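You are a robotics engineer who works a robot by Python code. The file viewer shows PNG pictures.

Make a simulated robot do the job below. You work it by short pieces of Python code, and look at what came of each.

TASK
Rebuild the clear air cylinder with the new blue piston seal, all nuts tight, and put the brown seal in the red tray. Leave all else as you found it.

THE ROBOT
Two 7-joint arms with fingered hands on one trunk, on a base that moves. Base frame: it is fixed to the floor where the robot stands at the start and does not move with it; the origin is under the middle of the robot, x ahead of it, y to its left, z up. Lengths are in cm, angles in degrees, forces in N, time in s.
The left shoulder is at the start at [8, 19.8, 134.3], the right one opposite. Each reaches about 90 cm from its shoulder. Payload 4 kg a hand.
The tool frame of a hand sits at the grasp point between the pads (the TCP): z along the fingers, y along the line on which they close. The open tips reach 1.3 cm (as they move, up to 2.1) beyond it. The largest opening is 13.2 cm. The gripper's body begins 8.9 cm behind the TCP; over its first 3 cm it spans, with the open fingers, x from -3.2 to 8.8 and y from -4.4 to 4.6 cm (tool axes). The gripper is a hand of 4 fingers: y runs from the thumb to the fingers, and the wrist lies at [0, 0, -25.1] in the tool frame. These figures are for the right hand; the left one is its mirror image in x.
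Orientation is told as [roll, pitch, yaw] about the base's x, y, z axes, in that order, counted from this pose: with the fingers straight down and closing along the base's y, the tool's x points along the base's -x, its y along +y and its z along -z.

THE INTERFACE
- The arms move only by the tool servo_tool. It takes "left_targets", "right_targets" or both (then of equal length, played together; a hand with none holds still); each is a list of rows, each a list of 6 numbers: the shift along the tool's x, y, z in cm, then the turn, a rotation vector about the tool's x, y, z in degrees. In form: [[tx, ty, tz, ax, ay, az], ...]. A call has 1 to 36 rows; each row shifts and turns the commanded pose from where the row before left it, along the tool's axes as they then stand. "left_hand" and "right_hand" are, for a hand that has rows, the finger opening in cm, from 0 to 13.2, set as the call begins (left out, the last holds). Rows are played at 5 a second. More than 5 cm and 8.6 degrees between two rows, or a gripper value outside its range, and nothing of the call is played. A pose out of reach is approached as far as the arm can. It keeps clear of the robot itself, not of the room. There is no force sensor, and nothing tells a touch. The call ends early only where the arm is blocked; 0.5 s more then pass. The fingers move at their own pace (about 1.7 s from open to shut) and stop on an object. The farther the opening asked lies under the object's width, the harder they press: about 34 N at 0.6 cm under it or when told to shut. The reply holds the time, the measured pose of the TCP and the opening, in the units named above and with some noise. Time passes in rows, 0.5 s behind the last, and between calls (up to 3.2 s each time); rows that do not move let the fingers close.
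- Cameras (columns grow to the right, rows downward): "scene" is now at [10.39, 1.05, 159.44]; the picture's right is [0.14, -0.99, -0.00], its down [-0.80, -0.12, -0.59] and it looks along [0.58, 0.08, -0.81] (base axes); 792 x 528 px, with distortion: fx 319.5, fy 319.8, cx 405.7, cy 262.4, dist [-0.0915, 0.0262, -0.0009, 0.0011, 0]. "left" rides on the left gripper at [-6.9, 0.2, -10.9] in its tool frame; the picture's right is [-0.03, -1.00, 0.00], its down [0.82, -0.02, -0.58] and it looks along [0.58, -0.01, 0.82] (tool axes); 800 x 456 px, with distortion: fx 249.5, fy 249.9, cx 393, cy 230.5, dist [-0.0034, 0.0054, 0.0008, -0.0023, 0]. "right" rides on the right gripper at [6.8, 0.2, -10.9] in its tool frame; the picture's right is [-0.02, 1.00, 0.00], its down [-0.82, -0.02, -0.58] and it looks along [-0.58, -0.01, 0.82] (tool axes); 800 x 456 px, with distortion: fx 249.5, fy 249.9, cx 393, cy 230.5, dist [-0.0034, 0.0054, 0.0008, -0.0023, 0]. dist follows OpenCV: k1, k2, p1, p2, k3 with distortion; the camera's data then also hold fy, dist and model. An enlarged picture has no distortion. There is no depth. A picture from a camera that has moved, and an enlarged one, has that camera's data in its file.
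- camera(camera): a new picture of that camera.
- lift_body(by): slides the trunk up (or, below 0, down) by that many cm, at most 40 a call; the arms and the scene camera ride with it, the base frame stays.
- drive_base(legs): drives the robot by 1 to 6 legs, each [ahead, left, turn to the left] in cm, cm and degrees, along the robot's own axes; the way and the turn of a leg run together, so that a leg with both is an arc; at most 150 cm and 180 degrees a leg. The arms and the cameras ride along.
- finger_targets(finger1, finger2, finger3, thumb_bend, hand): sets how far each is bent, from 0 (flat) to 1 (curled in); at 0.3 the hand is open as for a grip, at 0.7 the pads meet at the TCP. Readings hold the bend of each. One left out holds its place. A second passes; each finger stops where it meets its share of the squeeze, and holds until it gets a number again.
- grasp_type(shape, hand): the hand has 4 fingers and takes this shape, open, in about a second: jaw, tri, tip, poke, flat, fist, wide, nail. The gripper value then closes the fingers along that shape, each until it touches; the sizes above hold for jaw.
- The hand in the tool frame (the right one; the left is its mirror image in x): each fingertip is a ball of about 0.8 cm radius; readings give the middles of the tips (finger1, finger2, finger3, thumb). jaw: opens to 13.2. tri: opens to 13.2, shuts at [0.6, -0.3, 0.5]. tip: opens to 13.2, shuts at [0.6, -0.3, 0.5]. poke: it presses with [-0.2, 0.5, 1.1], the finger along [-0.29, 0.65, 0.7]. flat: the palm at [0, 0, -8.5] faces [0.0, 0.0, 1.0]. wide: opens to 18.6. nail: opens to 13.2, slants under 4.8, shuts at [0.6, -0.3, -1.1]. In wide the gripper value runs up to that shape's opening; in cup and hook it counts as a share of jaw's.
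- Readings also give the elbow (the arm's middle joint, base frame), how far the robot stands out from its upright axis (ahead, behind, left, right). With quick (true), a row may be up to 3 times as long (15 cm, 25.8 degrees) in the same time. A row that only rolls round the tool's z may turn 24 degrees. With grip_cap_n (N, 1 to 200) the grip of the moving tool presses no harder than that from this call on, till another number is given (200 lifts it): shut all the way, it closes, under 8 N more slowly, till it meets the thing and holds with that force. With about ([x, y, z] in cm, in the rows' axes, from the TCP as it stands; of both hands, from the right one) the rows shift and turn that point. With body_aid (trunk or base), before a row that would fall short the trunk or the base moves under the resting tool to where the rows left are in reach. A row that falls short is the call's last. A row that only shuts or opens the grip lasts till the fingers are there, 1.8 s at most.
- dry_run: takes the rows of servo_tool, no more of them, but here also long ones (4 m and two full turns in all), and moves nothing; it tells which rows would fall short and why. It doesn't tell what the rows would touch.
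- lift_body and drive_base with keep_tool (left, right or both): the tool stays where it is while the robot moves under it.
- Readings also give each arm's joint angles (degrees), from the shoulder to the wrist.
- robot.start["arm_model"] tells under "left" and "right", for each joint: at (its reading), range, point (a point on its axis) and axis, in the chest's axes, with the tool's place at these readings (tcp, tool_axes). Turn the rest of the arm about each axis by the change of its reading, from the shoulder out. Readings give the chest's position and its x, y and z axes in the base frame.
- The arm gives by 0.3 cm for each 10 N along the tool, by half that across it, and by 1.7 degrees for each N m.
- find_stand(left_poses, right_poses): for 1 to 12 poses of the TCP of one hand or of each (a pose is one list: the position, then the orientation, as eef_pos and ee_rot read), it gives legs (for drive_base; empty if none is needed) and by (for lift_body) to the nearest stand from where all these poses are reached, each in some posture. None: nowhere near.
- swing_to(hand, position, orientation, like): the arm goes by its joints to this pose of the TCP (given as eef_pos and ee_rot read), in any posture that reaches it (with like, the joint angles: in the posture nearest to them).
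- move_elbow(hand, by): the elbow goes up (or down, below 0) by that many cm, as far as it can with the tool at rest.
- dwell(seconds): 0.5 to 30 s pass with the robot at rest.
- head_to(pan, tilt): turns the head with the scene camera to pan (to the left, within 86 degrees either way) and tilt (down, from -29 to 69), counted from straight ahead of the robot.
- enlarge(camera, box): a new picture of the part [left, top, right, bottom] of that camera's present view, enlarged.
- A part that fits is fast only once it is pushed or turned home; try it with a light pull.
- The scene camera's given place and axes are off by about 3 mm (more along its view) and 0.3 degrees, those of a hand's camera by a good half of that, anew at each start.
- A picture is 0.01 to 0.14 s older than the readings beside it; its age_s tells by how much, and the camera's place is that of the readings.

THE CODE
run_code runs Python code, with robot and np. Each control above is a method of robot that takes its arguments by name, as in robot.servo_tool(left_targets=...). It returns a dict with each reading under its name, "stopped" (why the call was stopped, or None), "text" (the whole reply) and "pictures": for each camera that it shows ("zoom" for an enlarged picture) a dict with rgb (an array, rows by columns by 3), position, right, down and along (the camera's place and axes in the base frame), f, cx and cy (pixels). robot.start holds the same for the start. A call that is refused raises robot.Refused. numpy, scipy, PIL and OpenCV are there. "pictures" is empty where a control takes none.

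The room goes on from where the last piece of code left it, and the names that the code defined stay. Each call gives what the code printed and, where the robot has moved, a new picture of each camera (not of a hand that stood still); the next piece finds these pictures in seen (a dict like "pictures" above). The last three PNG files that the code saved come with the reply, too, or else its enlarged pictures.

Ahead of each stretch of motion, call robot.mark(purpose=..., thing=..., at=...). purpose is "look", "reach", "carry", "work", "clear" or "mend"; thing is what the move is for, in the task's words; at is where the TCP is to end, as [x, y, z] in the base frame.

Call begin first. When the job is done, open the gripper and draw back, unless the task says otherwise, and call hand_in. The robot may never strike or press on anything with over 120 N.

Request:
begin()

```text
The code runs in /workdir/runs/start0.
t: 0.0
left_eef_pos: [37.08, 11.6, 92.24]
left_ee_rot: [0.1, 0.0, 0.0]
left_opening: 13.17
left_shape: jaw
left_bend: [0.3, 0.3, 0.3, 0.3]
left_fingertips: [[-1.84, 7.35, 0.48], [1.77, 7.36, 0.53], [1.81, -7.41, 0.51], [-1.84, -7.36, 0.47]]
left_joint angles: [-15.6, -40.1, 69.8, 83.6, 118.7, 149.3, -135.7]
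left_elbow: [8.43, 19.53, 108.41]
right_eef_pos: [36.9, -12.3, 99.42]
right_ee_rot: [0.0, 0.0, 0.0]
right_opening: 13.18
right_shape: jaw
right_bend: [0.3, 0.3, 0.3, 0.3]
right_fingertips: [[1.79, 7.38, 0.48], [-1.77, 7.33, 0.59], [-1.7, -7.47, 0.49], [1.78, -7.45, 0.5]]
right_joint angles: [-14.6, -49.9, 92.0, 76.0, 105.8, 163.9, 30.4]
right_elbow: [8.75, -19.49, 113.36]
trunk travel left (down, up): [-75.2, 8.8]
robot x, y, heading: [-0.14, -0.18, -0.1]
stands out: [46.5, 27.5, 29.4, 29.6]
chest position: [0.14, 0.08, 134.19]
chest axes: [[1.0, 0.0, -0.001], [0.0, 1.0, 0.0], [0.001, 0.0, 1.0]]
head pan, tilt: [8.2, 54.0]
at 0 s; pictures: scene, right, left
```

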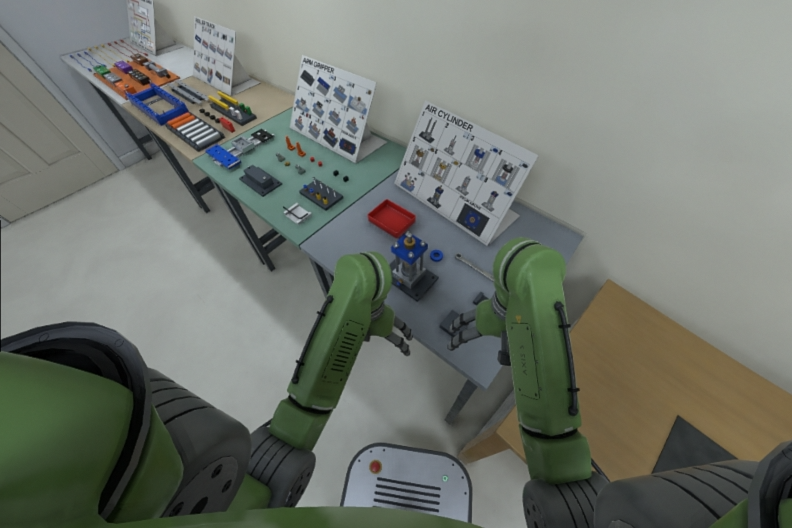

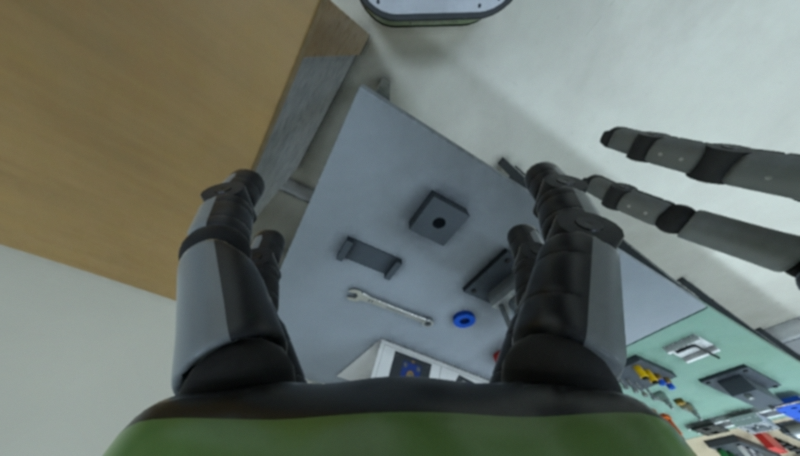

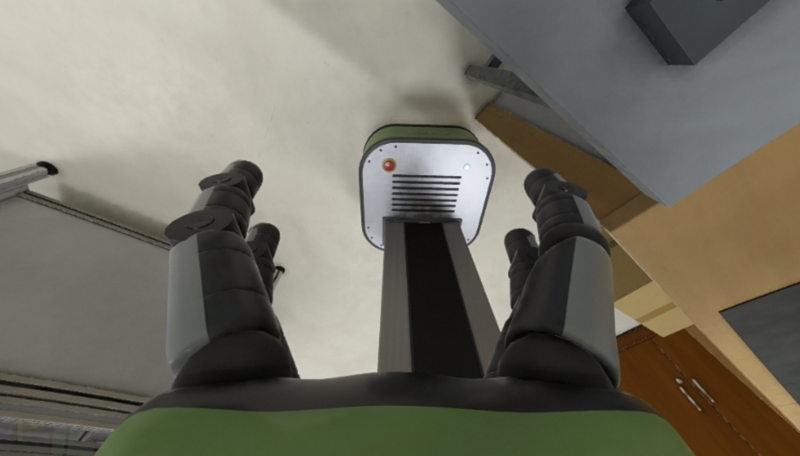

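```python
from PIL import Image
import json
print(robot.start.keys())
print(robot.start['arm_model'])
def save(p,name):
    Image.fromarray(p['rgb']).save(name)
r=robot.enlarge(camera='scene',box=[385,95,545,250]); save(r['pictures']['zoom'],'a.png'); print(r['text'])
r=robot.enlarge(camera='scene',box=[355,190,505,340]); save(r['pictures']['zoom'],'b.png')
print({k:v for k,v in r['pictures']['zoom'].items() if k!='rgb'}, r['pictures']['zoom']['rgb'].shape)
r=robot.enlarge(camera='right',box=[300,170,560,390]); save(r['pictures']['zoom'],'c.png')
print({k:v for k,v in robot.start['pictures']['scene'].items() if k!='rgb'})
```

```text
dict_keys(['stopped', 'text', 't', 'left_eef_pos', 'left_ee_rot', 'left_opening', 'left_shape', 'left_bend', 'left_fingertips', 'left_joint angles', 'left_elbow', 'right_eef_pos', 'right_ee_rot', 'right_opening', 'right_shape', 'right_bend', 'right_fingertips', 'right_joint angles', 'right_elbow', 'trunk travel left (down, up)', 'robot x, y, heading', 'stands out', 'chest position', 'chest axes', 'head pan, tilt', 'pictures', 'arm_model'])
{'left': {'at': [-15.61, -40.11, 69.79, 83.58, 118.72, 149.35, -135.66], 'range': [[-107.0, 107.0], [-66.0, 124.0], [-26.0, 95.0], [2.0, 147.0], [-164.0, 164.0], [-164.0, 164.0], [-172.0, 172.0]], 'point': [[7.86, 19.76, 10.03], [7.87, 19.76, 0.02], [-2.54, 22.67, -12.83], [8.5, 19.59, -25.63], [18.51, 16.79, -25.07], [36.86, 11.66, -16.86], [36.87, 11.66, -23.86]], 'axis': [[-0.001, 0.0, 1.0], [-0.2691, -0.9631, -0.0002], [-0.2691, -0.9631, -0.0002], [-0.2691, -0.9631, -0.0002], [-0.8844, 0.2472, -0.3959], [-0.6199, 0.6052, 0.4994], [-0.0011, 0.0001, 1.0]], 'slides': [False, False, False, False, False, False, False], 'tcp': [36.89, 11.66, -41.99], 'tool_axes': [[-1.0, -0.0002, -0.0011], [-0.0002, 1.0, -0.0001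], [0.0011, -0.0001, -1.0]]}, 'right': {'at': [-14.59, -49.91, 92.0, 76.01, 105.82, 163.86, 30.37], 'range': [[-107.0, 107.0], [-66.0, 124.0], [-26.0, 95.0], [2.0, 147.0], [-164.0, 164.0], [-164.0, 164.0], [-172.0, 172.0]], 'point': [[7.86, -19.75, 10.03], [7.87, -19.75, 0.02], [-4.55, -22.99, -10.81], [8.94, -19.48, -20.84], [18.91, -16.88, -19.41], [36.62, -12.27, -9.62], [36.63, -12.27, -16.62]], 'axis': [[0.001, 0.0, -1.0], [0.2519, -0.9677, 0.0003], [0.2519, -0.9677, 0.0003], [0.2519, -0.9677, 0.0003], [0.8532, 0.2222, 0.4718], [0.7477, 0.4385, -0.4987], [0.0019, 0.0002, -1.0]], 'slides': [False, False, False, False, False, False, False], 'tcp': [36.66, -12.26, -34.76], 'tool_axes': [[-1.0, -0.0007, -0.0019], [-0.0007, 1.0, 0.0002], [0.0019, 0.0002, -1.0]]}}
3.25 times; it has an f, cx and cy of its own
{'position': array([ 10.39,   1.05, 159.44]), 'right': array([ 1.434e-01, -9.897e-01, -2.000e-04]), 'down': array([-0.8015, -0.116 , -0.5866]), 'along': array([ 0.5805,  0.0842, -0.8099]), 'f': 1101.9, 'cx': 310.5, 'cy': 252.3, 'age_s': 0.015} (524, 792, 3)
{'position': array([ 10.39,   1.05, 159.44]), 'right': array([ 1.434e-01, -9.897e-01, -2.000e-04]), 'down': array([-0.8015, -0.116 , -0.5866]), 'along': array([ 0.5805,  0.0842, -0.8099]), 'f': 319.5, 'cx': 405.7, 'cy': 262.4, 'fy': 319.8, 'dist': array([-0.0915,  0.0262, -0.0009,  0.0011,  0.    ]), 'model': 'radial', 'age_s': 0.015}
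at 0 s; pictures: a.png, b.png, c.png
```

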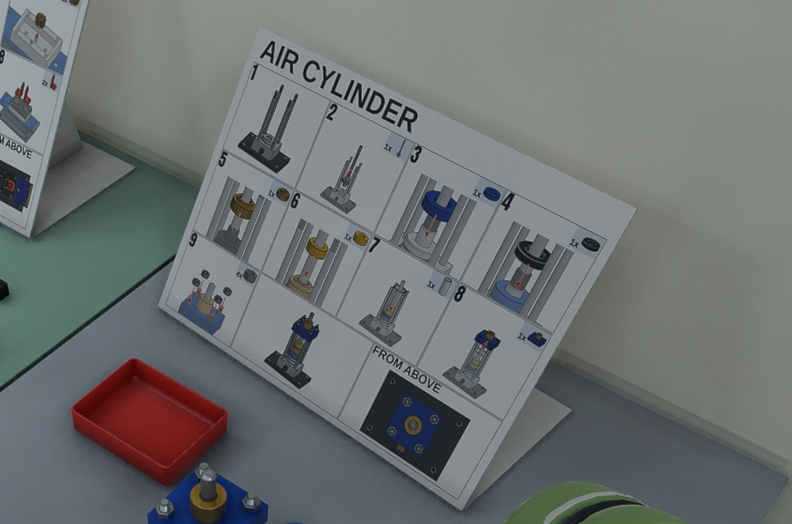

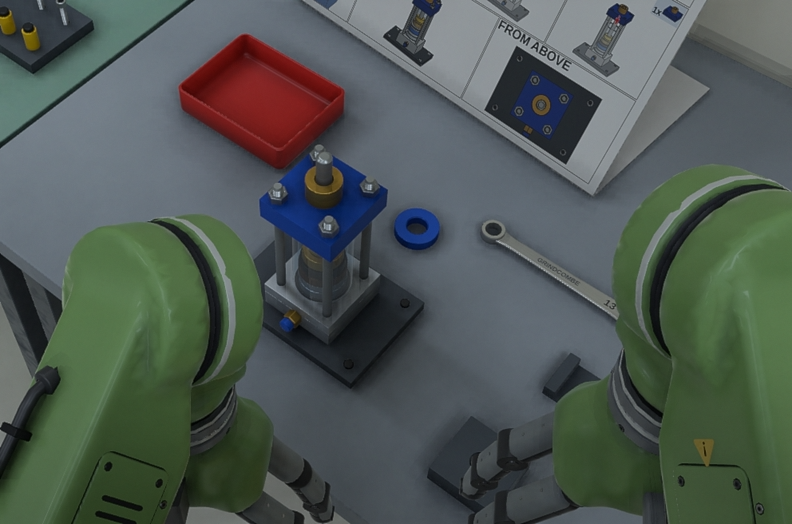

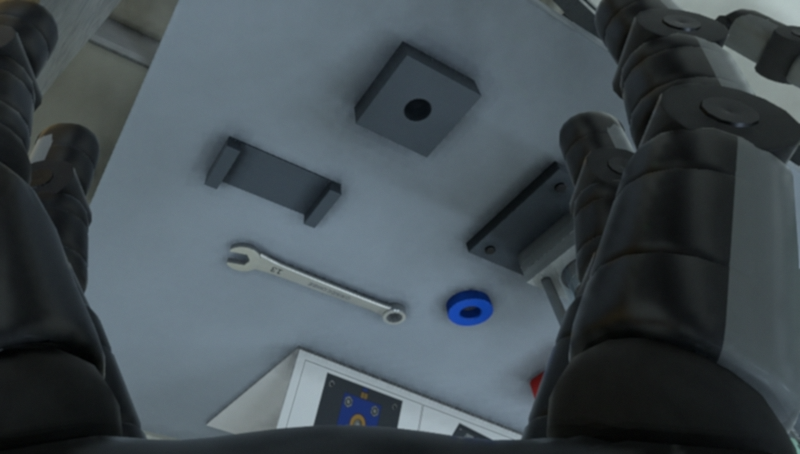

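```python
r=robot.enlarge(camera='scene',box=[405,108,475,178]); save(r['pictures']['zoom'],'a.png'); print(r['text'])
r=robot.enlarge(camera='scene',box=[455,125,535,205]); save(r['pictures']['zoom'],'b.png')
r=robot.enlarge(camera='scene',box=[392,160,472,225]); save(r['pictures']['zoom'],'c.png')
```

```text
7.17 times; it has an f, cx and cy of its own
at 0 s; pictures: a.png, b.png, c.png
```

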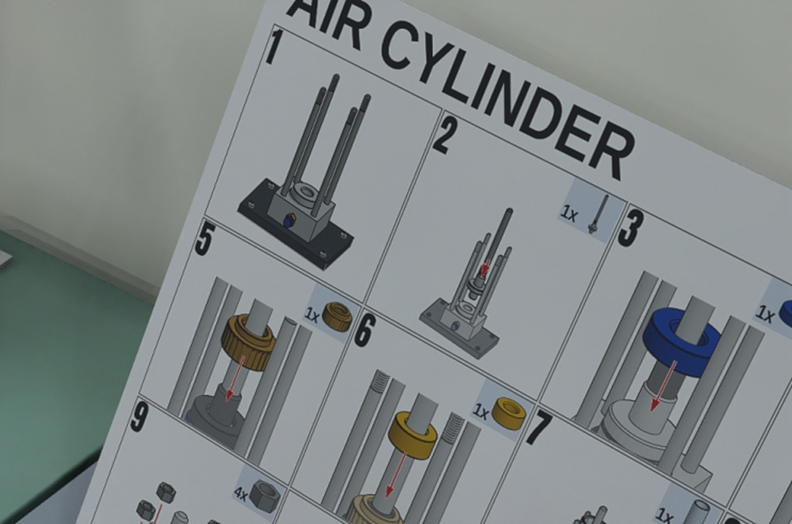

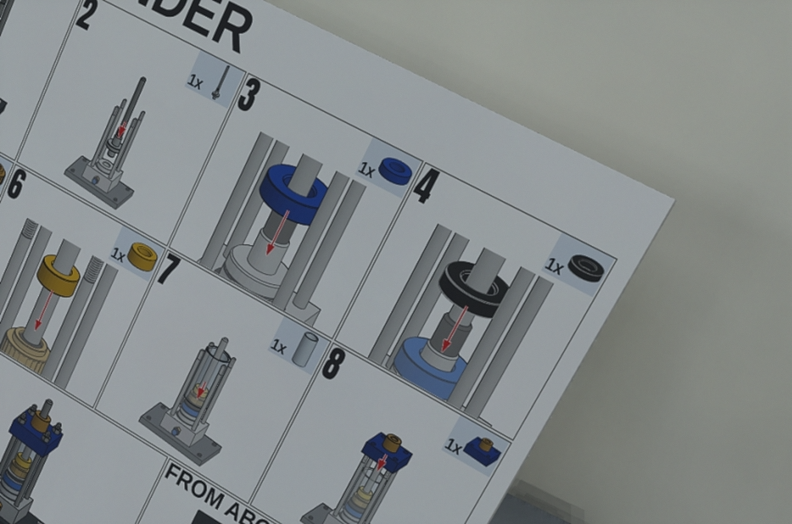

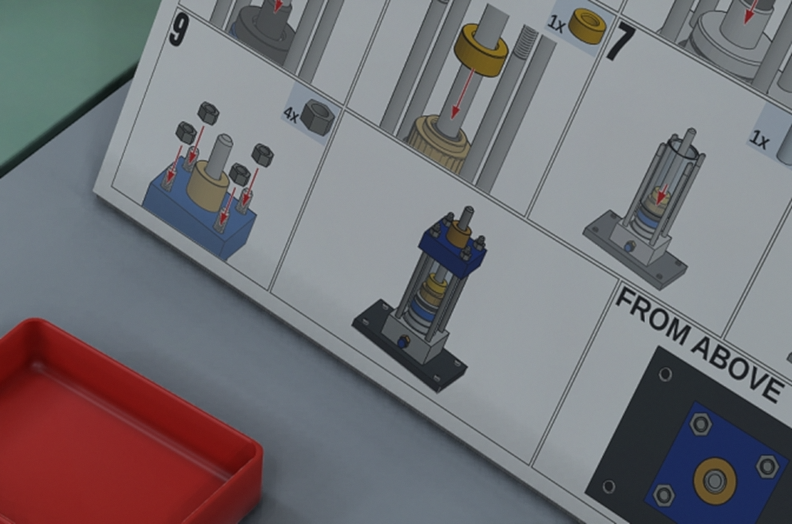

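```python
r=robot.enlarge(camera='scene',box=[375,225,455,305]); save(r['pictures']['zoom'],'a.png'); print(r['text']); Z0=r['pictures']['zoom']
r=robot.enlarge(camera='scene',box=[440,165,520,245]); save(r['pictures']['zoom'],'b.png')
r=robot.enlarge(camera='right',box=[400,220,540,340]); save(r['pictures']['zoom'],'c.png')
```

```text
6.53 times; it has an f, cx and cy of its own
at 0 s; pictures: a.png, b.png, c.png
```

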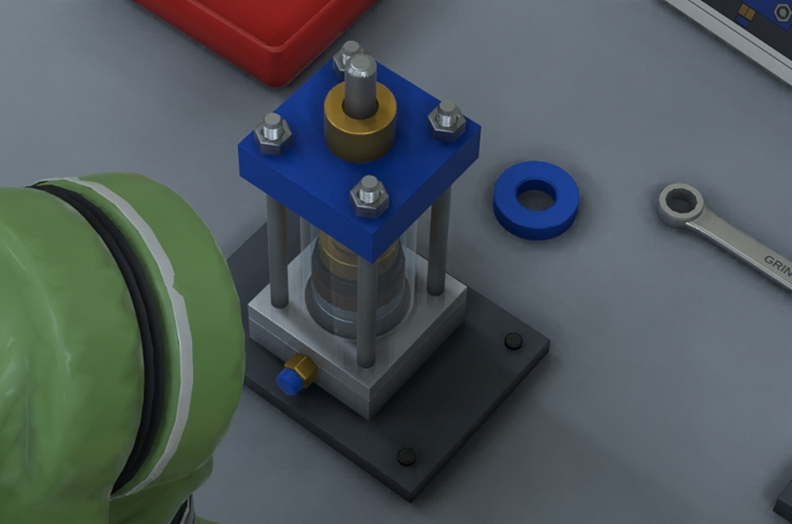

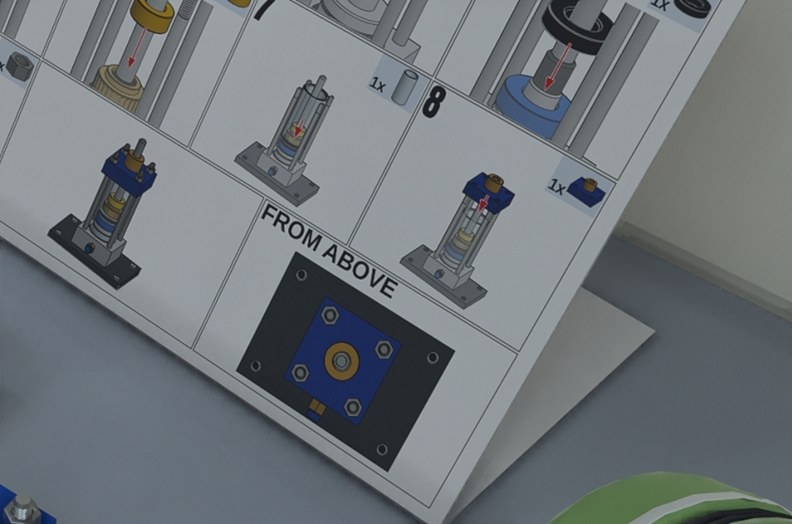

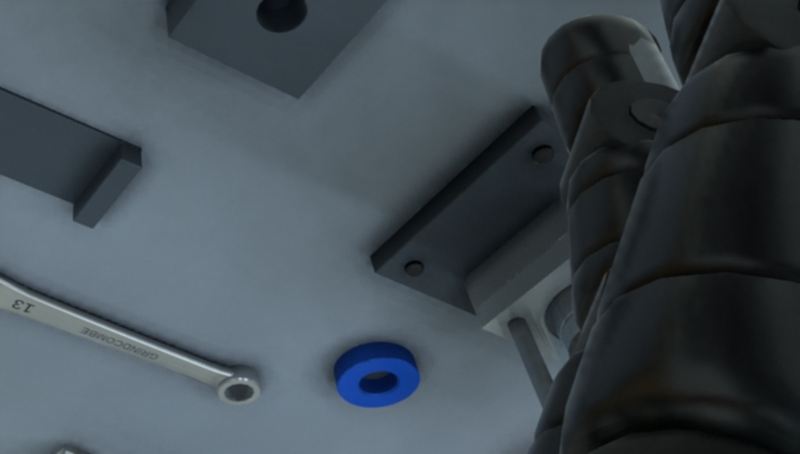

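```python
import cv2
from scipy.spatial.transform import Rotation as Rot
from scipy.optimize import least_squares
np.set_printoptions(precision=2,suppress=True,linewidth=160)
def ray(p,u,v):
    if 'dist' in p and p.get('dist') is not None:
        K=np.array([[p['f'],0,p['cx']],[0,p.get('fy',p['f']),p['cy']],[0,0,1.]])
        xy=cv2.undistortPointsIter(np.array([[[u,v]]],float),K,np.array(p['dist'],float),None,None,(3,100,1e-9))[0,0]
    else: xy=[(u-p['cx'])/p['f'],(v-p['cy'])/p['f']]
    d=xy[0]*np.array(p['right'])+xy[1]*np.array(p['down'])+np.array(p['along'])
    return np.array(p['position'],float),d/np.linalg.norm(d)
def proj(p,X):
    X=np.atleast_2d(np.array(X,float))-np.array(p['position'])
    c=np.stack([X@np.array(p['right']),X@np.array(p['down']),X@np.array(p['along'])],1)
    x=c[:,0]/c[:,2];y=c[:,1]/c[:,2]
    if 'dist' in p and p.get('dist') is not None:
        k1,k2,p1,p2,k3=p['dist'];r2=x*x+y*y;f=1+k1*r2+k2*r2**2+k3*r2**3
        x,y=x*f+2*p1*x*y+p2*(r2+2*x*x),y*f+p1*(r2+2*y*y)+2*p2*x*y
    return np.squeeze(np.stack([x*p['f']+p['cx'],y*p.get('fy',p['f'])+p['cy']],1))
def onz(p,u,v,z):
    o,d=ray(p,u,v);return o+d*(z-o[2])/d[2]
def tri(*obs):
    A=np.zeros((3,3));b=np.zeros(3);R=[ray(*o) for o in obs]
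    for o,d in R:
        M=np.eye(3)-np.outer(d,d);A+=M;b+=M@o
    X=np.linalg.solve(A,b)
    return X,[round(float(np.linalg.norm(np.cross(X-o,d))),2) for o,d in R]
ZR=r['pictures']['zoom']
S0=robot.start['pictures']['scene'];R0=robot.start['pictures']['right']
print('seal top',tri((Z0,536,194),(ZR,377,381)))
print('ring',tri((Z0,680,200),(ZR,239,390)))
print('bolt',tri((Z0,513,340),(ZR,414,268)))
print('bolt2',tri((Z0,406,456),(ZR,542,153)))
print('corner',tri((Z0,550,340),(ZR,371,258)))
print('table corner',tri((S0,486,388),(R0,361,85)))
```

```text
seal top (array([69.8 ,  0.07, 82.66]), [0.23, 0.23])
ring (array([70.29, -6.54, 82.74]), [0.21, 0.21])
bolt (array([61.44,  0.39, 82.94]), [0.22, 0.22])
bolt2 (array([55.11,  4.37, 82.72]), [0.23, 0.23])
corner (array([62.35, -1.14, 81.69]), [0.06, 0.06])
table corner (array([ 32.54, -15.3 ,  81.  ]), [0.17, 0.17])
at 0 s; pictures: none, as the robot has not moved
```

```python
zt=81.7
for n,(u,v) in dict(tFR=(486,388),tFL=(300,246),tBR=(583,237),tBL=(398,170),tray=(391,218),board_l=(396,185),board_r=(487,245),deskcorner=(609,280)).items(): print(n,onz(S0,u,v,zt))
for n,(u,v,z) in dict(block=(438,222,84),cradle=(369,259,82.5),wr_open=(353,294,82.3),wr_ring=(428,322,82.3)).items(): print(n,onz(R0,u,v,z))
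# cylinder
cap=[(238,147),(375,249),(481,124)]
for z in (95,96,97,98,99,100):
    P=[onz(Z0,u,v,z) for u,v in cap]; print(z,(P[0]+P[2])/2,np.linalg.norm(P[0]-P[1]),np.linalg.norm(P[2]-P[1]), np.degrees(np.arctan2(*(P[2]-P[1])[[1,0]])))
for z in (84,85,86,87):
    P=[onz(Z0,u,v,z) for u,v in [(249,304),(371,391),(467,287)]]; print(z,(P[0]+P[2])/2,np.linalg.norm(P[0]-P[1]),np.linalg.norm(P[2]-P[1]))
P=[onz(Z0,u,v,82.5) for u,v in [(412,491),(550,340)]];print(P)
```

```text
tFR [ 32.41 -15.    81.7 ]
tFL [67.64 43.07 81.7 ]
tBR [ 84.55 -46.87  81.7 ]
tBL [108.92  18.33  81.7 ]
tray [83.54 16.63 81.7 ]
board_l [100.22  17.67  81.7 ]
board_r [ 76.45 -15.2   81.7 ]
deskcorner [ 68.34 -51.8   81.7 ]
block [47.45 -6.85 84.  ]
cradle [ 54.78 -16.31  82.5 ]
wr_open [ 62.68 -19.63  82.3 ]
wr_ring [70.78 -6.59 82.3 ]
95 [62.01  7.53 95.  ] 7.300947876324653 7.484484702246919 -26.718771187664046
96 [61.21  7.43 96.  ] 7.187649492148296 7.36833813641441 -26.718771187664046
97 [60.4   7.33 97.  ] 7.074351107971931 7.2521915705819 -26.718771187664046
98 [59.6   7.23 98.  ] 6.961052723795575 7.136045004749404 -26.718771187663993
99 [58.8   7.13 99.  ] 6.847754339619218 7.019898438916887 -26.718771187664014
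100 [ 58.     7.03 100.  ] 6.734455955442853 6.903751873084372 -26.71877118766404
84 [61.88  7.49 84.  ] 6.9291334019766735 6.871527962501435
85 [61.2  7.4 85. ] 6.837283807570834 6.780441960877611
86 [60.52  7.31 86.  ] 6.7454342131649945 6.689355959253787
87 [59.83  7.23 87.  ] 6.653584618759149 6.598269957629956
[array([53.37,  4.02, 82.5 ]), array([61.76, -1.07, 82.5 ])]
at 0 s; pictures: none, as the robot has not moved
```

```python
th=np.radians(-31.2); n=np.array([np.cos(th),np.sin(th),0]); l=np.array([-np.sin(th),np.cos(th),0]); C0=np.array([60.5,7.3,0])
tf=lambda P:np.array([(P-C0)@n,(P-C0)@l,P[2]])
L0=robot.start['pictures']['left']
for nm,o in dict(desk_top_corner=[(S0,493,433),(R0,322,0)],desk_foot=[(S0,466,459),(R0,369,38),(L0,476,117)],leg=[(S0,449,420),(R0,384,78),(L0,468,70)],estop=[(S0,376,466),(L0,389,165)],led=[(S0,445,478),(L0,467,167)]).items():
    X,e=tri(*o);print(nm,X,e,tf(X))
zb=tri((S0,376,466),(L0,389,165))[0][2]
for uv in [(405,445),(345,490),(472,495)]: print(onz(S0,*uv,zb))
for uv in [(609,280),(792,390),(493,433),(525,460)]: print(tf(onz(S0,*uv,75)))
AM=robot.start['arm_model']
def fk(side,q,full=False):
    m=AM[side];R=np.eye(3);t=np.zeros(3);pts=[]
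    for i in range(7):
        a=np.array(m['axis'][i]);a=a/np.linalg.norm(a);p=np.array(m['point'][i])
        pts.append(R@p+t)
        Ri=Rot.from_rotvec(a*np.radians(q[i]-m['at'][i])).as_matrix()
        t=R@(p-Ri@p)+t;R=R@Ri
    P=R@np.array(m['tcp'])+t;A=R@np.array(m['tool_axes']).T
    return (P,A,pts) if full else (P,A)
print(fk('right',AM['right']['at']))
```

```text
desk_top_corner [ 24.52 -19.94  69.85] [0.54, 0.54] [-16.66 -41.93  69.85]
desk_foot [ 24.34 -22.14  -3.05] [2.03, 1.77, 0.27] [-15.68 -43.92  -3.05]
leg [ 38.9  -15.72  -4.56] [0.54, 1.43, 0.99] [ -6.55 -30.88  -4.56]
estop [14.51 12.37 25.24] [0.28, 0.28] [-41.96 -19.48  25.24]
led [ 14.42 -12.88  25.27] [0.39, 0.39] [-28.96 -41.13  25.27]
[22.96  3.2  25.24]
[ 5.3  22.07 25.24]
[ 10.25 -22.36  25.24]
[ 43.95 -47.8   75.  ]
[ 40.65 -99.55  75.  ]
[-18.23 -40.87  75.  ]
[-18.61 -49.84  75.  ]
(array([ 36.66, -12.26, -34.76]), array([[-1., -0.,  0.],
       [-0.,  1.,  0.],
       [-0.,  0., -1.]]))
at 0 s; pictures: none, as the robot has not moved
```

```python
from scipy.spatial.transform import Slerp
RREF=np.diag([-1.,1,-1])
def rpy2R(e): return Rot.from_euler('xyz',e,degrees=True).as_matrix()@RREF
def R2rpy(R): return Rot.from_matrix(R@RREF).as_euler('xyz',degrees=True)
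def Rz(a): return Rot.from_euler('z',a,degrees=True).as_matrix()
def Rx(a): return Rot.from_euler('x',a,degrees=True).as_matrix()
def Ry(a): return Rot.from_euler('y',a,degrees=True).as_matrix()
LAST=dict(robot.start)
def upd(r):
    for k,v in r.items():
        if k not in('pictures',): LAST[k]=v
    return r
def meas(side,r=None):
    r=r or LAST
    return np.array(r[side+'_eef_pos'],float),rpy2R(r[side+'_ee_rot'])
CMD={s:meas(s) for s in('left','right')}
def seg(P0,R0,P1,R1,ds=3.0,da=7.5,nmin=1):
    ang=np.degrees(Rot.from_matrix(R0.T@R1).magnitude())
    N=int(max(nmin,np.ceil(np.linalg.norm(P1-P0)/ds-1e-6),np.ceil(ang/da-1e-6)))
    rv=Rot.from_matrix(R0.T@R1).as_rotvec()
    return [(P0+(P1-P0)*k/N,R0@Rot.from_rotvec(rv*k/N).as_matrix()) for k in range(1,N+1)]
def torows(start,poses):
    P,R=start;rows=[]
    for P1,R1 in poses:
        rows.append([float(x) for x in np.r_[R.T@(P1-P),np.degrees(Rot.from_matrix(R.T@R1).as_rotvec())]]);P,R=P1,R1
    return rows
def ik(side,P,R,q0=None,tries=12,seed=0):
    # P,R in chest frame
    m=AM[side];lo,hi=np.array(m['range']).T;best=None;rng=np.random.default_rng(seed)
    for t in range(tries):
        q=np.clip(np.array(q0 if q0 is not None else m['at'],float),lo+1,hi-1) if t==0 else lo+(hi-lo)*rng.uniform(.1,.9,7)
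        def f(q):
            p,A=fk(side,q);return np.r_[p-P,20*Rot.from_matrix(A.T@R).as_rotvec(),0.02*(q-(lo+hi)/2)/(hi-lo)]
        s=least_squares(f,q,bounds=(lo,hi));e=np.linalg.norm(s.fun[:6])
        if best is None or e<best[0]: best=(e,s.x)
        if e<0.02: break
    return best
def axesR(z,x):
    z=np.array(z,float);z/=np.linalg.norm(z);x=np.array(x,float);x=x-z*(x@z);x/=np.linalg.norm(x);return np.stack([x,np.cross(z,x),z],1)
ch=np.array([0,0,134.2])
for nm,P,R in [('nut',(44,7,98),RREF),('high',(44,7,118),RREF),('wrench',(60,-8,82),Rz(90)@RREF),('block',(40,-12,100),RREF),('blockhigh',(40,-12,118),RREF),('seal',(55.7,5.6,82),RREF),('park',(38,20,82),RREF),('tray',(59,27,86),RREF)]:
    for s in('right','left'):
        e,q=ik(s,np.array(P)-ch,R);print(nm,s,round(e,2),q.round(0))
a=np.radians(50)
RL=axesR([0,-np.cos(a),-np.sin(a)],[0,-np.sin(a),np.cos(a)]);PL=np.array([44,27,102.])
print(R2rpy(RL))
rows=torows(CMD['left'],seg(*CMD['left'],PL,RL))
print(len(rows),robot.dry_run(left_targets=rows)['text'])
```

```text
nut right 0.0 [-37.   0.  59.  59. 106. 164.  52.]
nut left 0.0 [ -19.  -22.   77.   63.  106.  164. -145.]
high right 4.02 [ -36.   22.   95.    2.   74. -164.   21.]
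high left 8.98 [ -19.  -28.   95.   72.  106.  164. -145.]
wrench right 0.0 [-13.  29.  17.  43. 145. 110. -23.]
wrench left 0.18 [-28.  65. -12.  19. 155.  85.   3.]
block right 0.0 [-14. -41.  93.  66. 106. 164.  29.]
block left 0.0 [ -45.   -1.   67.   52.  106.  164. -120.]
blockhigh right 9.77 [ -14.  -50.   95.   96.   74. -164.   -2.]
blockhigh left 3.81 [ -45.   23.   95.    2.   74. -164. -151.]
seal right 0.0 [-28.  32.  15.  42. 145. 108.  83.]
seal left 0.0 [ -16.   18.   24.   52.  141.  116. -112.]
park right 0.0 [-53.  19.  21.  55. 141. 117. 104.]
park left 0.0 [   0.  -26.   38.   92.  133.  130. -138.]
tray right 5.51 [-42.  70. -12.  19.  22. -77. -26.]
tray left 0.0 [   8.   21.   26.   52.  137.  123. -141.]
[ 0. 40. 90.]
13 left hand would fall short: row 8, 9, 10, 11, 12 (row 8: joint 3, 6 at its end (1 is at the shoulder); short by 1.7 cm and 7.0 degrees; the last pose is in reach with the trunk moved by 5.0 cm; with body_aid the robot looks for a place from which the rows are in reach)
left fingertips at the last pose, as now bent (base frame): [[36.5, 28.1, 100.4], [36.5, 25.4, 102.7], [51.3, 25.4, 102.7], [51.3, 28.1, 100.4]]
at 0 s; pictures: scene
```

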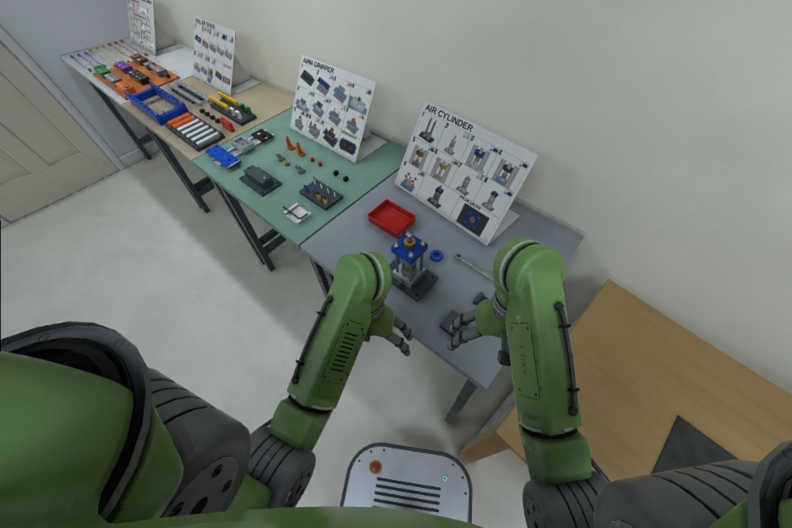

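```python
for d in (25,30,35,40,45,50,55,60):
    s=''
    for dz in range(-66,-14,4):
        e,q=ik('right',np.array([7.87+d,-19.75,dz]),RREF,tries=3)
        s+=' %3d'%dz if e<0.05 else '   .'
    print(d,s)
```

```text
25  -66 -62 -58 -54 -50 -46 -42 -38 -34   .   .   .   .
30  -66 -62 -58 -54 -50 -46 -42 -38 -34   .   .   .   .
35  -66 -62 -58 -54 -50 -46 -42 -38 -34   .   .   .   .
40  -66 -62 -58 -54 -50 -46 -42 -38 -34   .   .   .   .
45  -66 -62 -58 -54 -50 -46 -42 -38 -34 -30 -26   .   .
50  -66 -62 -58 -54 -50 -46 -42 -38 -34 -30 -26 -22   .
55    .   . -58 -54 -50 -46 -42 -38 -34 -30 -26 -22 -18
60    .   .   .   .   . -46 -42 -38 -34 -30 -26 -22 -18
at 0 s; pictures: none, as the robot has not moved
```

```python
robot.mark(purpose='reach',thing='air cylinder',at=[44,28,102])
r=upd(robot.lift_body(by=5)); print(r['text'])
CMD={s:meas(s) for s in('left','right')}
PL=np.array([45,28,102.])
rows=torows(CMD['left'],seg(*CMD['left'],PL,RL))
print(len(rows),robot.dry_run(left_targets=rows)['text'])
```

```text
t: 1.2
left_eef_pos: [37.05, 11.61, 97.1]
left_ee_rot: [0.1, 0.1, 0.0]
left_opening: 13.17
left_shape: jaw
left_bend: [0.3, 0.3, 0.3, 0.3]
left_fingertips: [[-1.84, 7.35, 0.48], [1.77, 7.36, 0.53], [1.81, -7.41, 0.51], [-1.84, -7.36, 0.47]]
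left_joint angles: [-15.7, -40.6, 70.9, 82.9, 118.6, 149.4, -135.7]
left_elbow: [8.5, 19.46, 113.81]
right_eef_pos: [36.95, -12.33, 104.43]
right_ee_rot: [0.0, 0.0, 0.0]
right_opening: 13.18
right_shape: jaw
right_bend: [0.3, 0.3, 0.3, 0.3]
right_fingertips: [[1.79, 7.38, 0.48], [-1.77, 7.33, 0.59], [-1.7, -7.47, 0.49], [1.78, -7.45, 0.5]]
right_joint angles: [-14.5, -50.3, 93.0, 75.4, 105.8, 163.9, 30.3]
right_elbow: [8.96, -19.25, 118.36]
trunk travel left (down, up): [-80.2, 3.8]
robot x, y, heading: [-0.14, -0.18, -0.1]
stands out: [46.6, 27.5, 29.4, 29.6]
chest position: [0.05, 0.02, 139.03]
chest axes: [[1.0, 0.0, -0.001], [0.0, 1.0, 0.0], [0.001, 0.0, 1.0]]
head pan, tilt: [8.2, 54.0]
13 every row is in reach
left fingertips at the last pose, as now bent (base frame): [[37.5, 29.1, 100.6], [37.5, 26.4, 102.9], [52.3, 26.4, 102.9], [52.3, 29.1, 100.6]]
at 1 s; pictures: scene, right, left
```

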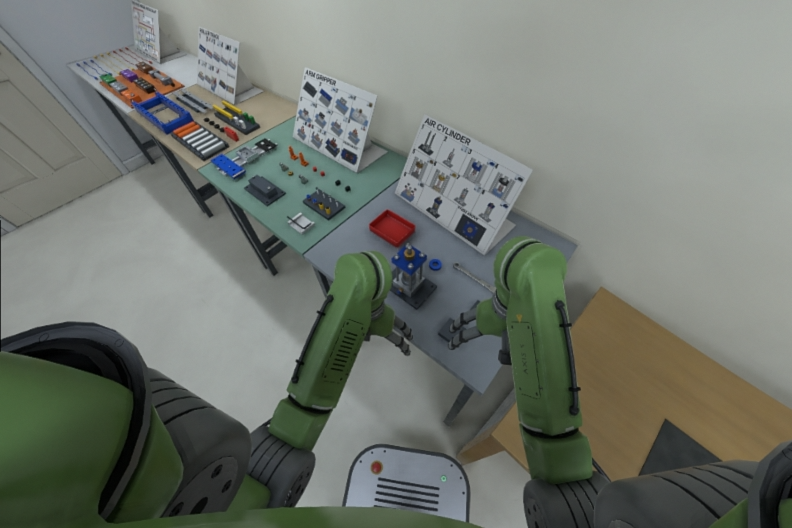

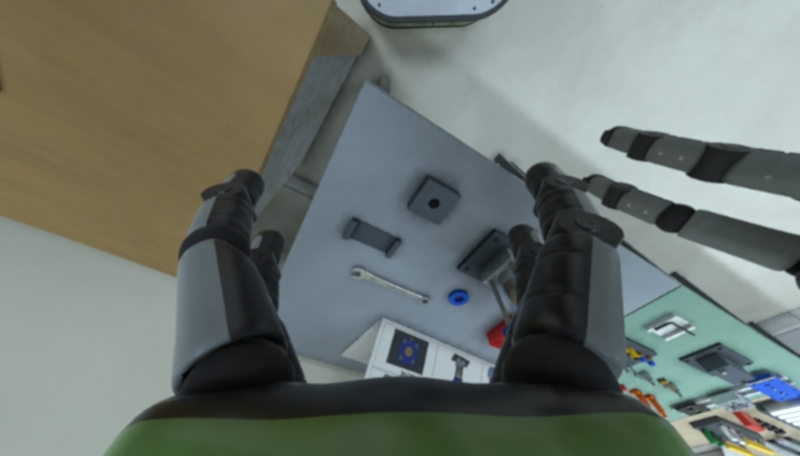

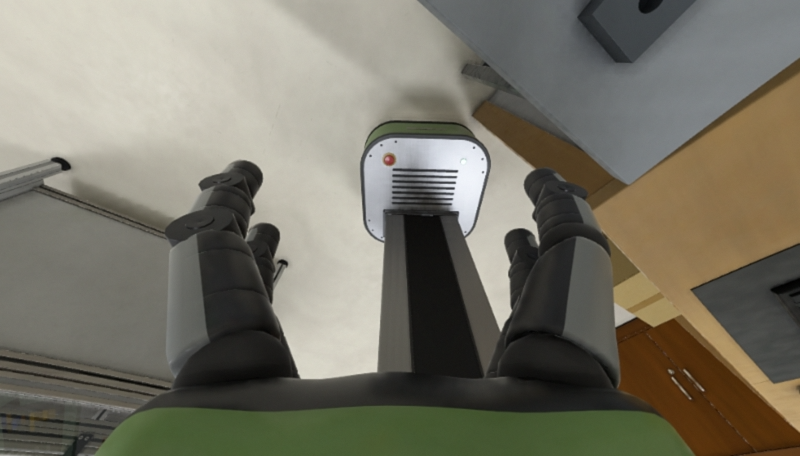

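```python
r=upd(robot.servo_tool(left_targets=rows)); print(r['stopped'],r['left_eef_pos'],r['left_ee_rot'])
goal=C0-45*n-8*l
d=Rz(15.6)@goal/0.9877; print(goal,d)
r=upd(robot.drive_base(legs=[[float(d[0]),float(d[1]),-31.2]])); print(r['text'])
```

```text
None [44.91, 28.08, 102.17] [0.2, 40.1, 89.9]
[17.86 23.77  0.  ] [10.95 28.04  0.  ]
t: 7.7
left_eef_pos: [70.9, 24.72, 101.98]
left_ee_rot: [0.1, 40.1, 58.8]
left_opening: 13.17
left_shape: jaw
left_bend: [0.3, 0.3, 0.3, 0.3]
left_fingertips: [[-1.84, 7.35, 0.48], [1.77, 7.36, 0.53], [1.81, -7.41, 0.51], [-1.84, -7.36, 0.47]]
left_joint angles: [33.5, -11.9, 80.1, 30.9, 142.2, 165.1, -96.4]
left_elbow: [48.31, 37.25, 120.25]
right_eef_pos: [43.2, -5.52, 104.4]
right_ee_rot: [-0.1, 0.1, -31.1]
right_opening: 13.18
right_shape: jaw
right_bend: [0.3, 0.3, 0.3, 0.3]
right_fingertips: [[1.79, 7.38, 0.48], [-1.77, 7.33, 0.59], [-1.7, -7.47, 0.49], [1.78, -7.45, 0.5]]
right_joint angles: [-14.6, -49.7, 91.3, 76.4, 106.3, 163.4, 30.8]
right_elbow: [15.46, 2.56, 118.4]
trunk travel left (down, up): [-80.5, 3.5]
robot x, y, heading: [17.87, 24.07, -30.7]
stands out: [53.3, 27.5, 50.5, 29.4]
chest position: [18.23, 24.03, 139.57]
chest axes: [[0.8562, -0.5167, -0.0019], [0.5167, 0.8562, -0.0014], [0.0023, 0.0003, 1.0]]
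head pan, tilt: [8.2, 54.0]
at 8 s; pictures: scene, right, left
```

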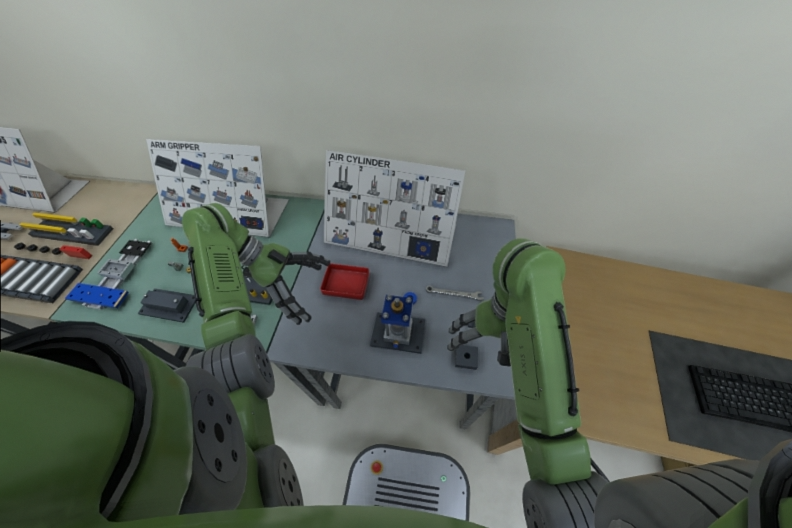

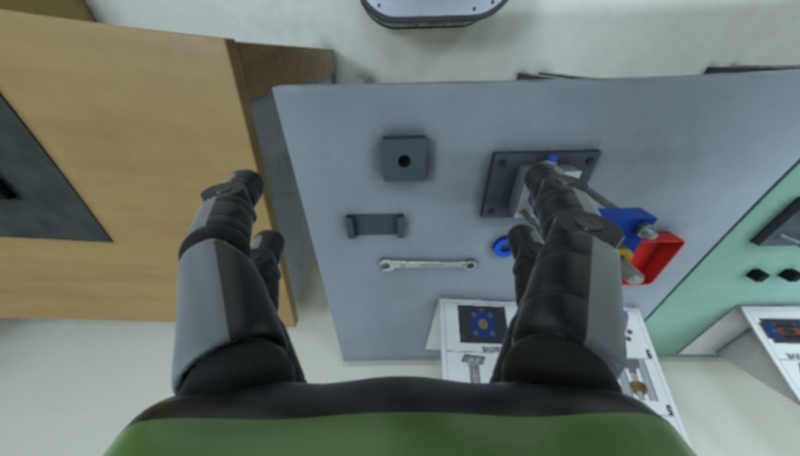

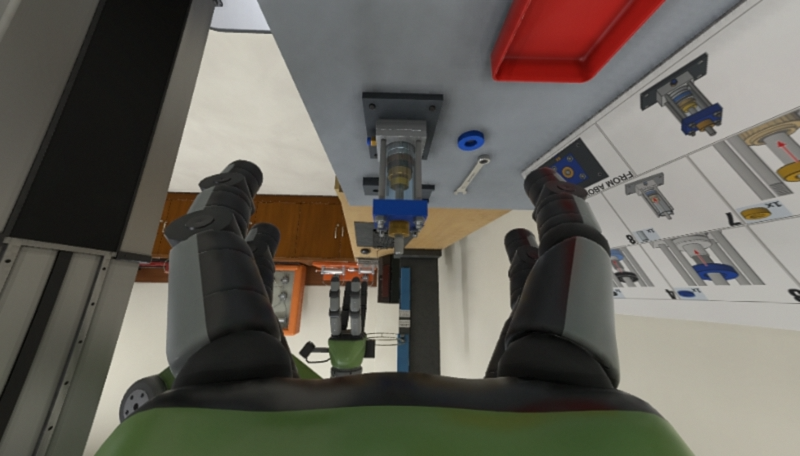

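```python
CMD={s:meas(s) for s in('left','right')}
def zoom(cam,box,name=None,flip=False):
    p=robot.enlarge(camera=cam,box=[int(b) for b in box])['pictures']['zoom']
    if name:
        im=p['rgb']
        Image.fromarray(im[::-1,::-1].copy() if flip else im).save(name)
    return p
S1=seen['scene'];L1=seen['left'];R1=seen['right']
A=zoom('left',[340,180,460,262],'a.png')
B=zoom('left',[340,110,460,195],'b.png')
Cc=zoom('scene',[358,283,438,358],'c.png')
for p in(A,B,Cc): print({k:v for k,v in p.items() if k!='rgb'},p['rgb'].shape)
```

```text
{'position': array([ 77.08,  35.39, 106.05]), 'right': array([ 0.86, -0.5 , -0.02]), 'down': array([-0.11, -0.23,  0.97]), 'along': array([-0.49, -0.83, -0.25]), 'f': 1382.9, 'cx': 360.5, 'cy': 279.9, 'age_s': 0.026} (454, 800, 3)
{'position': array([ 77.08,  35.39, 106.05]), 'right': array([ 0.86, -0.5 , -0.02]), 'down': array([-0.11, -0.23,  0.97]), 'along': array([-0.49, -0.83, -0.25]), 'f': 1329.8, 'cx': 361.6, 'cy': 643.3, 'age_s': 0.026} (454, 800, 3)
{'position': array([ 27.56,  19.58, 164.68]), 'right': array([-0.39, -0.92,  0.  ]), 'down': array([-0.75,  0.31, -0.59]), 'along': array([ 0.54, -0.23, -0.81]), 'f': 2201.2, 'cx': 450.0, 'cy': -142.1, 'age_s': 0.033} (524, 792, 3)
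at 8 s; pictures: a.png, b.png, c.png
```

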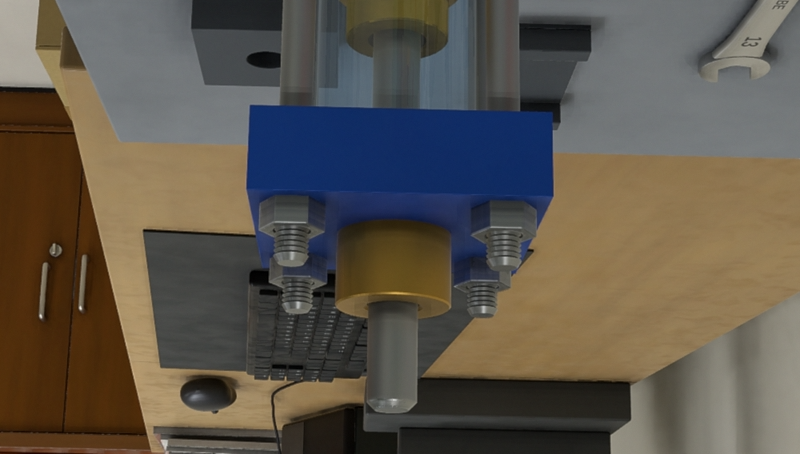

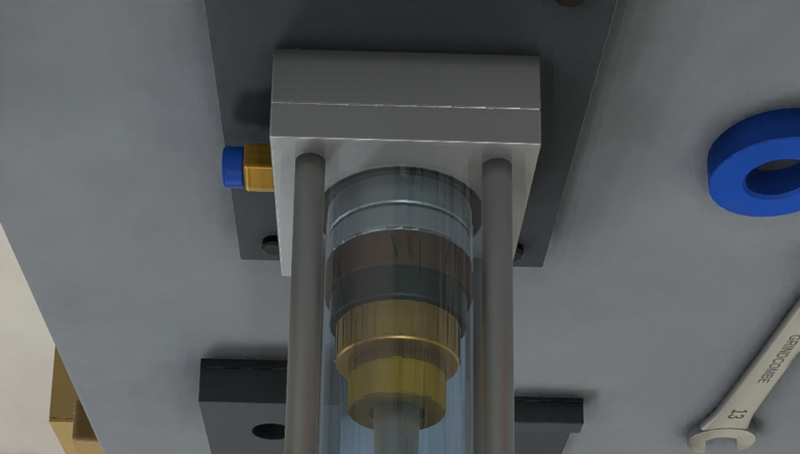

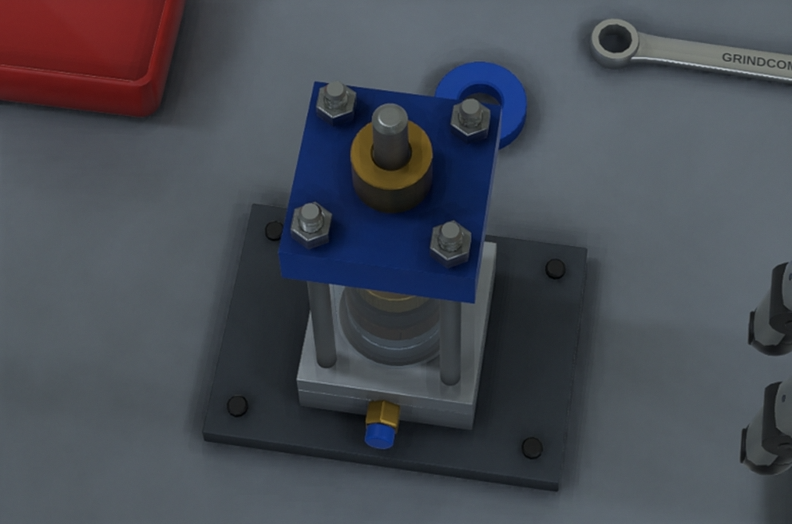

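```python
obs=dict(FL=[(A,290,259),(Cc,310,211)],BL=[(A,503,265),(Cc,336,90)],FR=[(A,297,308),(Cc,452,230)],BR=[(A,482,312),(Cc,471,106)],rod=[(A,391,404),(Cc,390,116)],
 capFL=[(A,247,190),(Cc,281,252)],capBL=[(A,553,196),(Cc,314,82)],capFLb=[(A,250,105),(Cc,281,275)],bush=[(A,393,304),(Cc,392,155)],
 baseFL=[(B,270,136),(Cc,297,374)],baseFLb=[(B,273,50),(Cc,300,404)],plateFR=[(B,240,259),(Cc,559,482)],plateBR=[(B,542,266),(Cc,587,247)],boltFR=[(B,270,244),(Cc,532,447)])
T={}
for k,o in obs.items():
    X,e=tri(*o);T[k]=X;print(k,X,e,tf(X))
D=zoom('right',[365,235,495,300],'a.png',False)
E=zoom('right',[335,125,465,245],'b.png',False)
F=zoom('scene',[410,270,495,315],'c.png',False)
```

```text
FL [60.53 10.65 97.81] [0.16, 0.16] [-1.71  2.89 97.81]
BL [64.58  8.17 97.82] [0.18, 0.18] [ 3.04  2.86 97.82]
FR [58.06  6.52 97.78] [0.16, 0.16] [-1.69 -1.93 97.78]
BR [62.15  4.09 97.79] [0.15, 0.15] [ 3.08 -1.88 97.79]
rod [ 61.36   7.38 100.64] [0.13, 0.13] [  0.7    0.52 100.64]
capFL [60.14 11.9  96.49] [0.18, 0.18] [-2.69  3.75 96.49]
capBL [65.93  8.54 96.5 ] [0.2, 0.2] [ 4.    3.88 96.5 ]
capFLb [60.23 12.   94.56] [0.16, 0.16] [-2.67  3.88 94.56]
bush [61.3   7.37 98.18] [0.21, 0.21] [ 0.65  0.47 98.18]
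baseFL [60.27 11.94 85.59] [0.1, 0.1] [-2.6   3.85 85.59]
baseFLb [60.18 11.96 83.04] [0.18, 0.18] [-2.69  3.82 83.04]
plateFR [53.51  3.96 82.88] [0.17, 0.17] [-4.25 -6.48 82.88]
plateBR [62.01 -1.15 82.87] [0.18, 0.18] [ 5.66 -6.44 82.87]
boltFR [55.07  4.42 83.06] [0.12, 0.12] [-3.15 -5.28 83.06]
at 8 s; pictures: a.png, b.png, c.png
```

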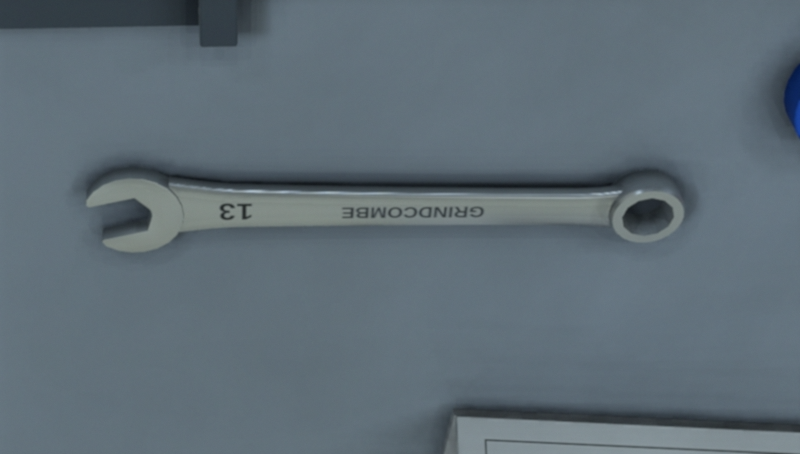

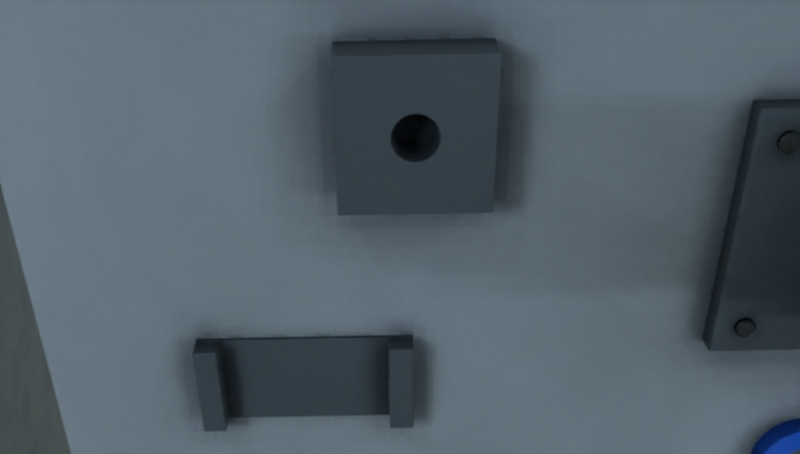

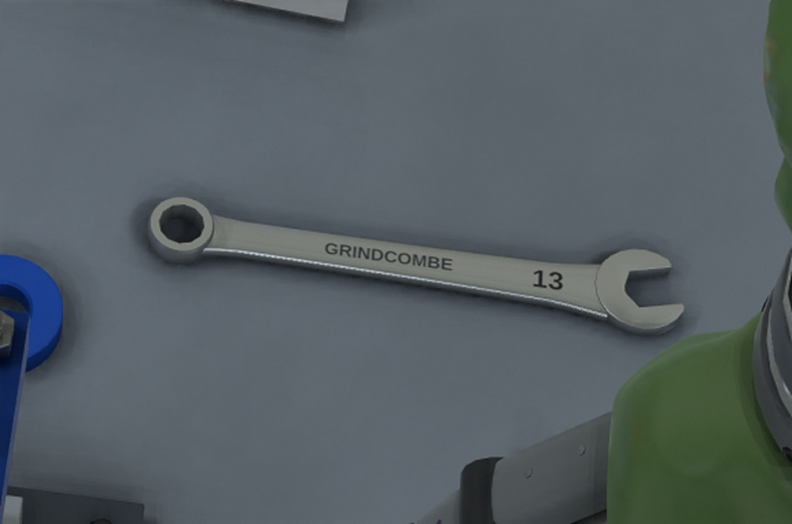

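```python
HD=-31.1; OW=np.array([61.33,7.36,0]); RW=Rz(HD)
toW=lambda P:RW.T@(np.array(P,float)-OW)
toB=lambda P:RW@np.array(P,float)+OW
def picW(p,cam):
    q=dict(p);q['position']=toW(p['position'])
    for k in('right','down','along'): q[k]=RW.T@np.array(p[k])
    q['cam']=cam;return q
for i in range(4):
    r=robot.camera(camera='right');p=r['pictures']['right'];print(p['position'],np.array(p['along'])*100,r.get('right_eef_pos'),r.get('t'))
print(r.keys())
G=zoom('left',[440,120,510,205],'a.png')
H=zoom('scene',[430,320,510,385],'b.png')
I=zoom('right',[470,130,610,265],'c.png')
```

```text
[ 37.41  -1.97 115.47] [ 48.47 -31.16 -81.73] None None
[ 37.41  -1.97 115.47] [ 48.47 -31.16 -81.73] None None
[ 37.41  -1.97 115.47] [ 48.47 -31.16 -81.73] None None
[ 37.41  -1.97 115.47] [ 48.47 -31.16 -81.73] None None
dict_keys(['stopped', 'text', 'taken', 'pictures'])
at 8 s; pictures: a.png, b.png, c.png
```

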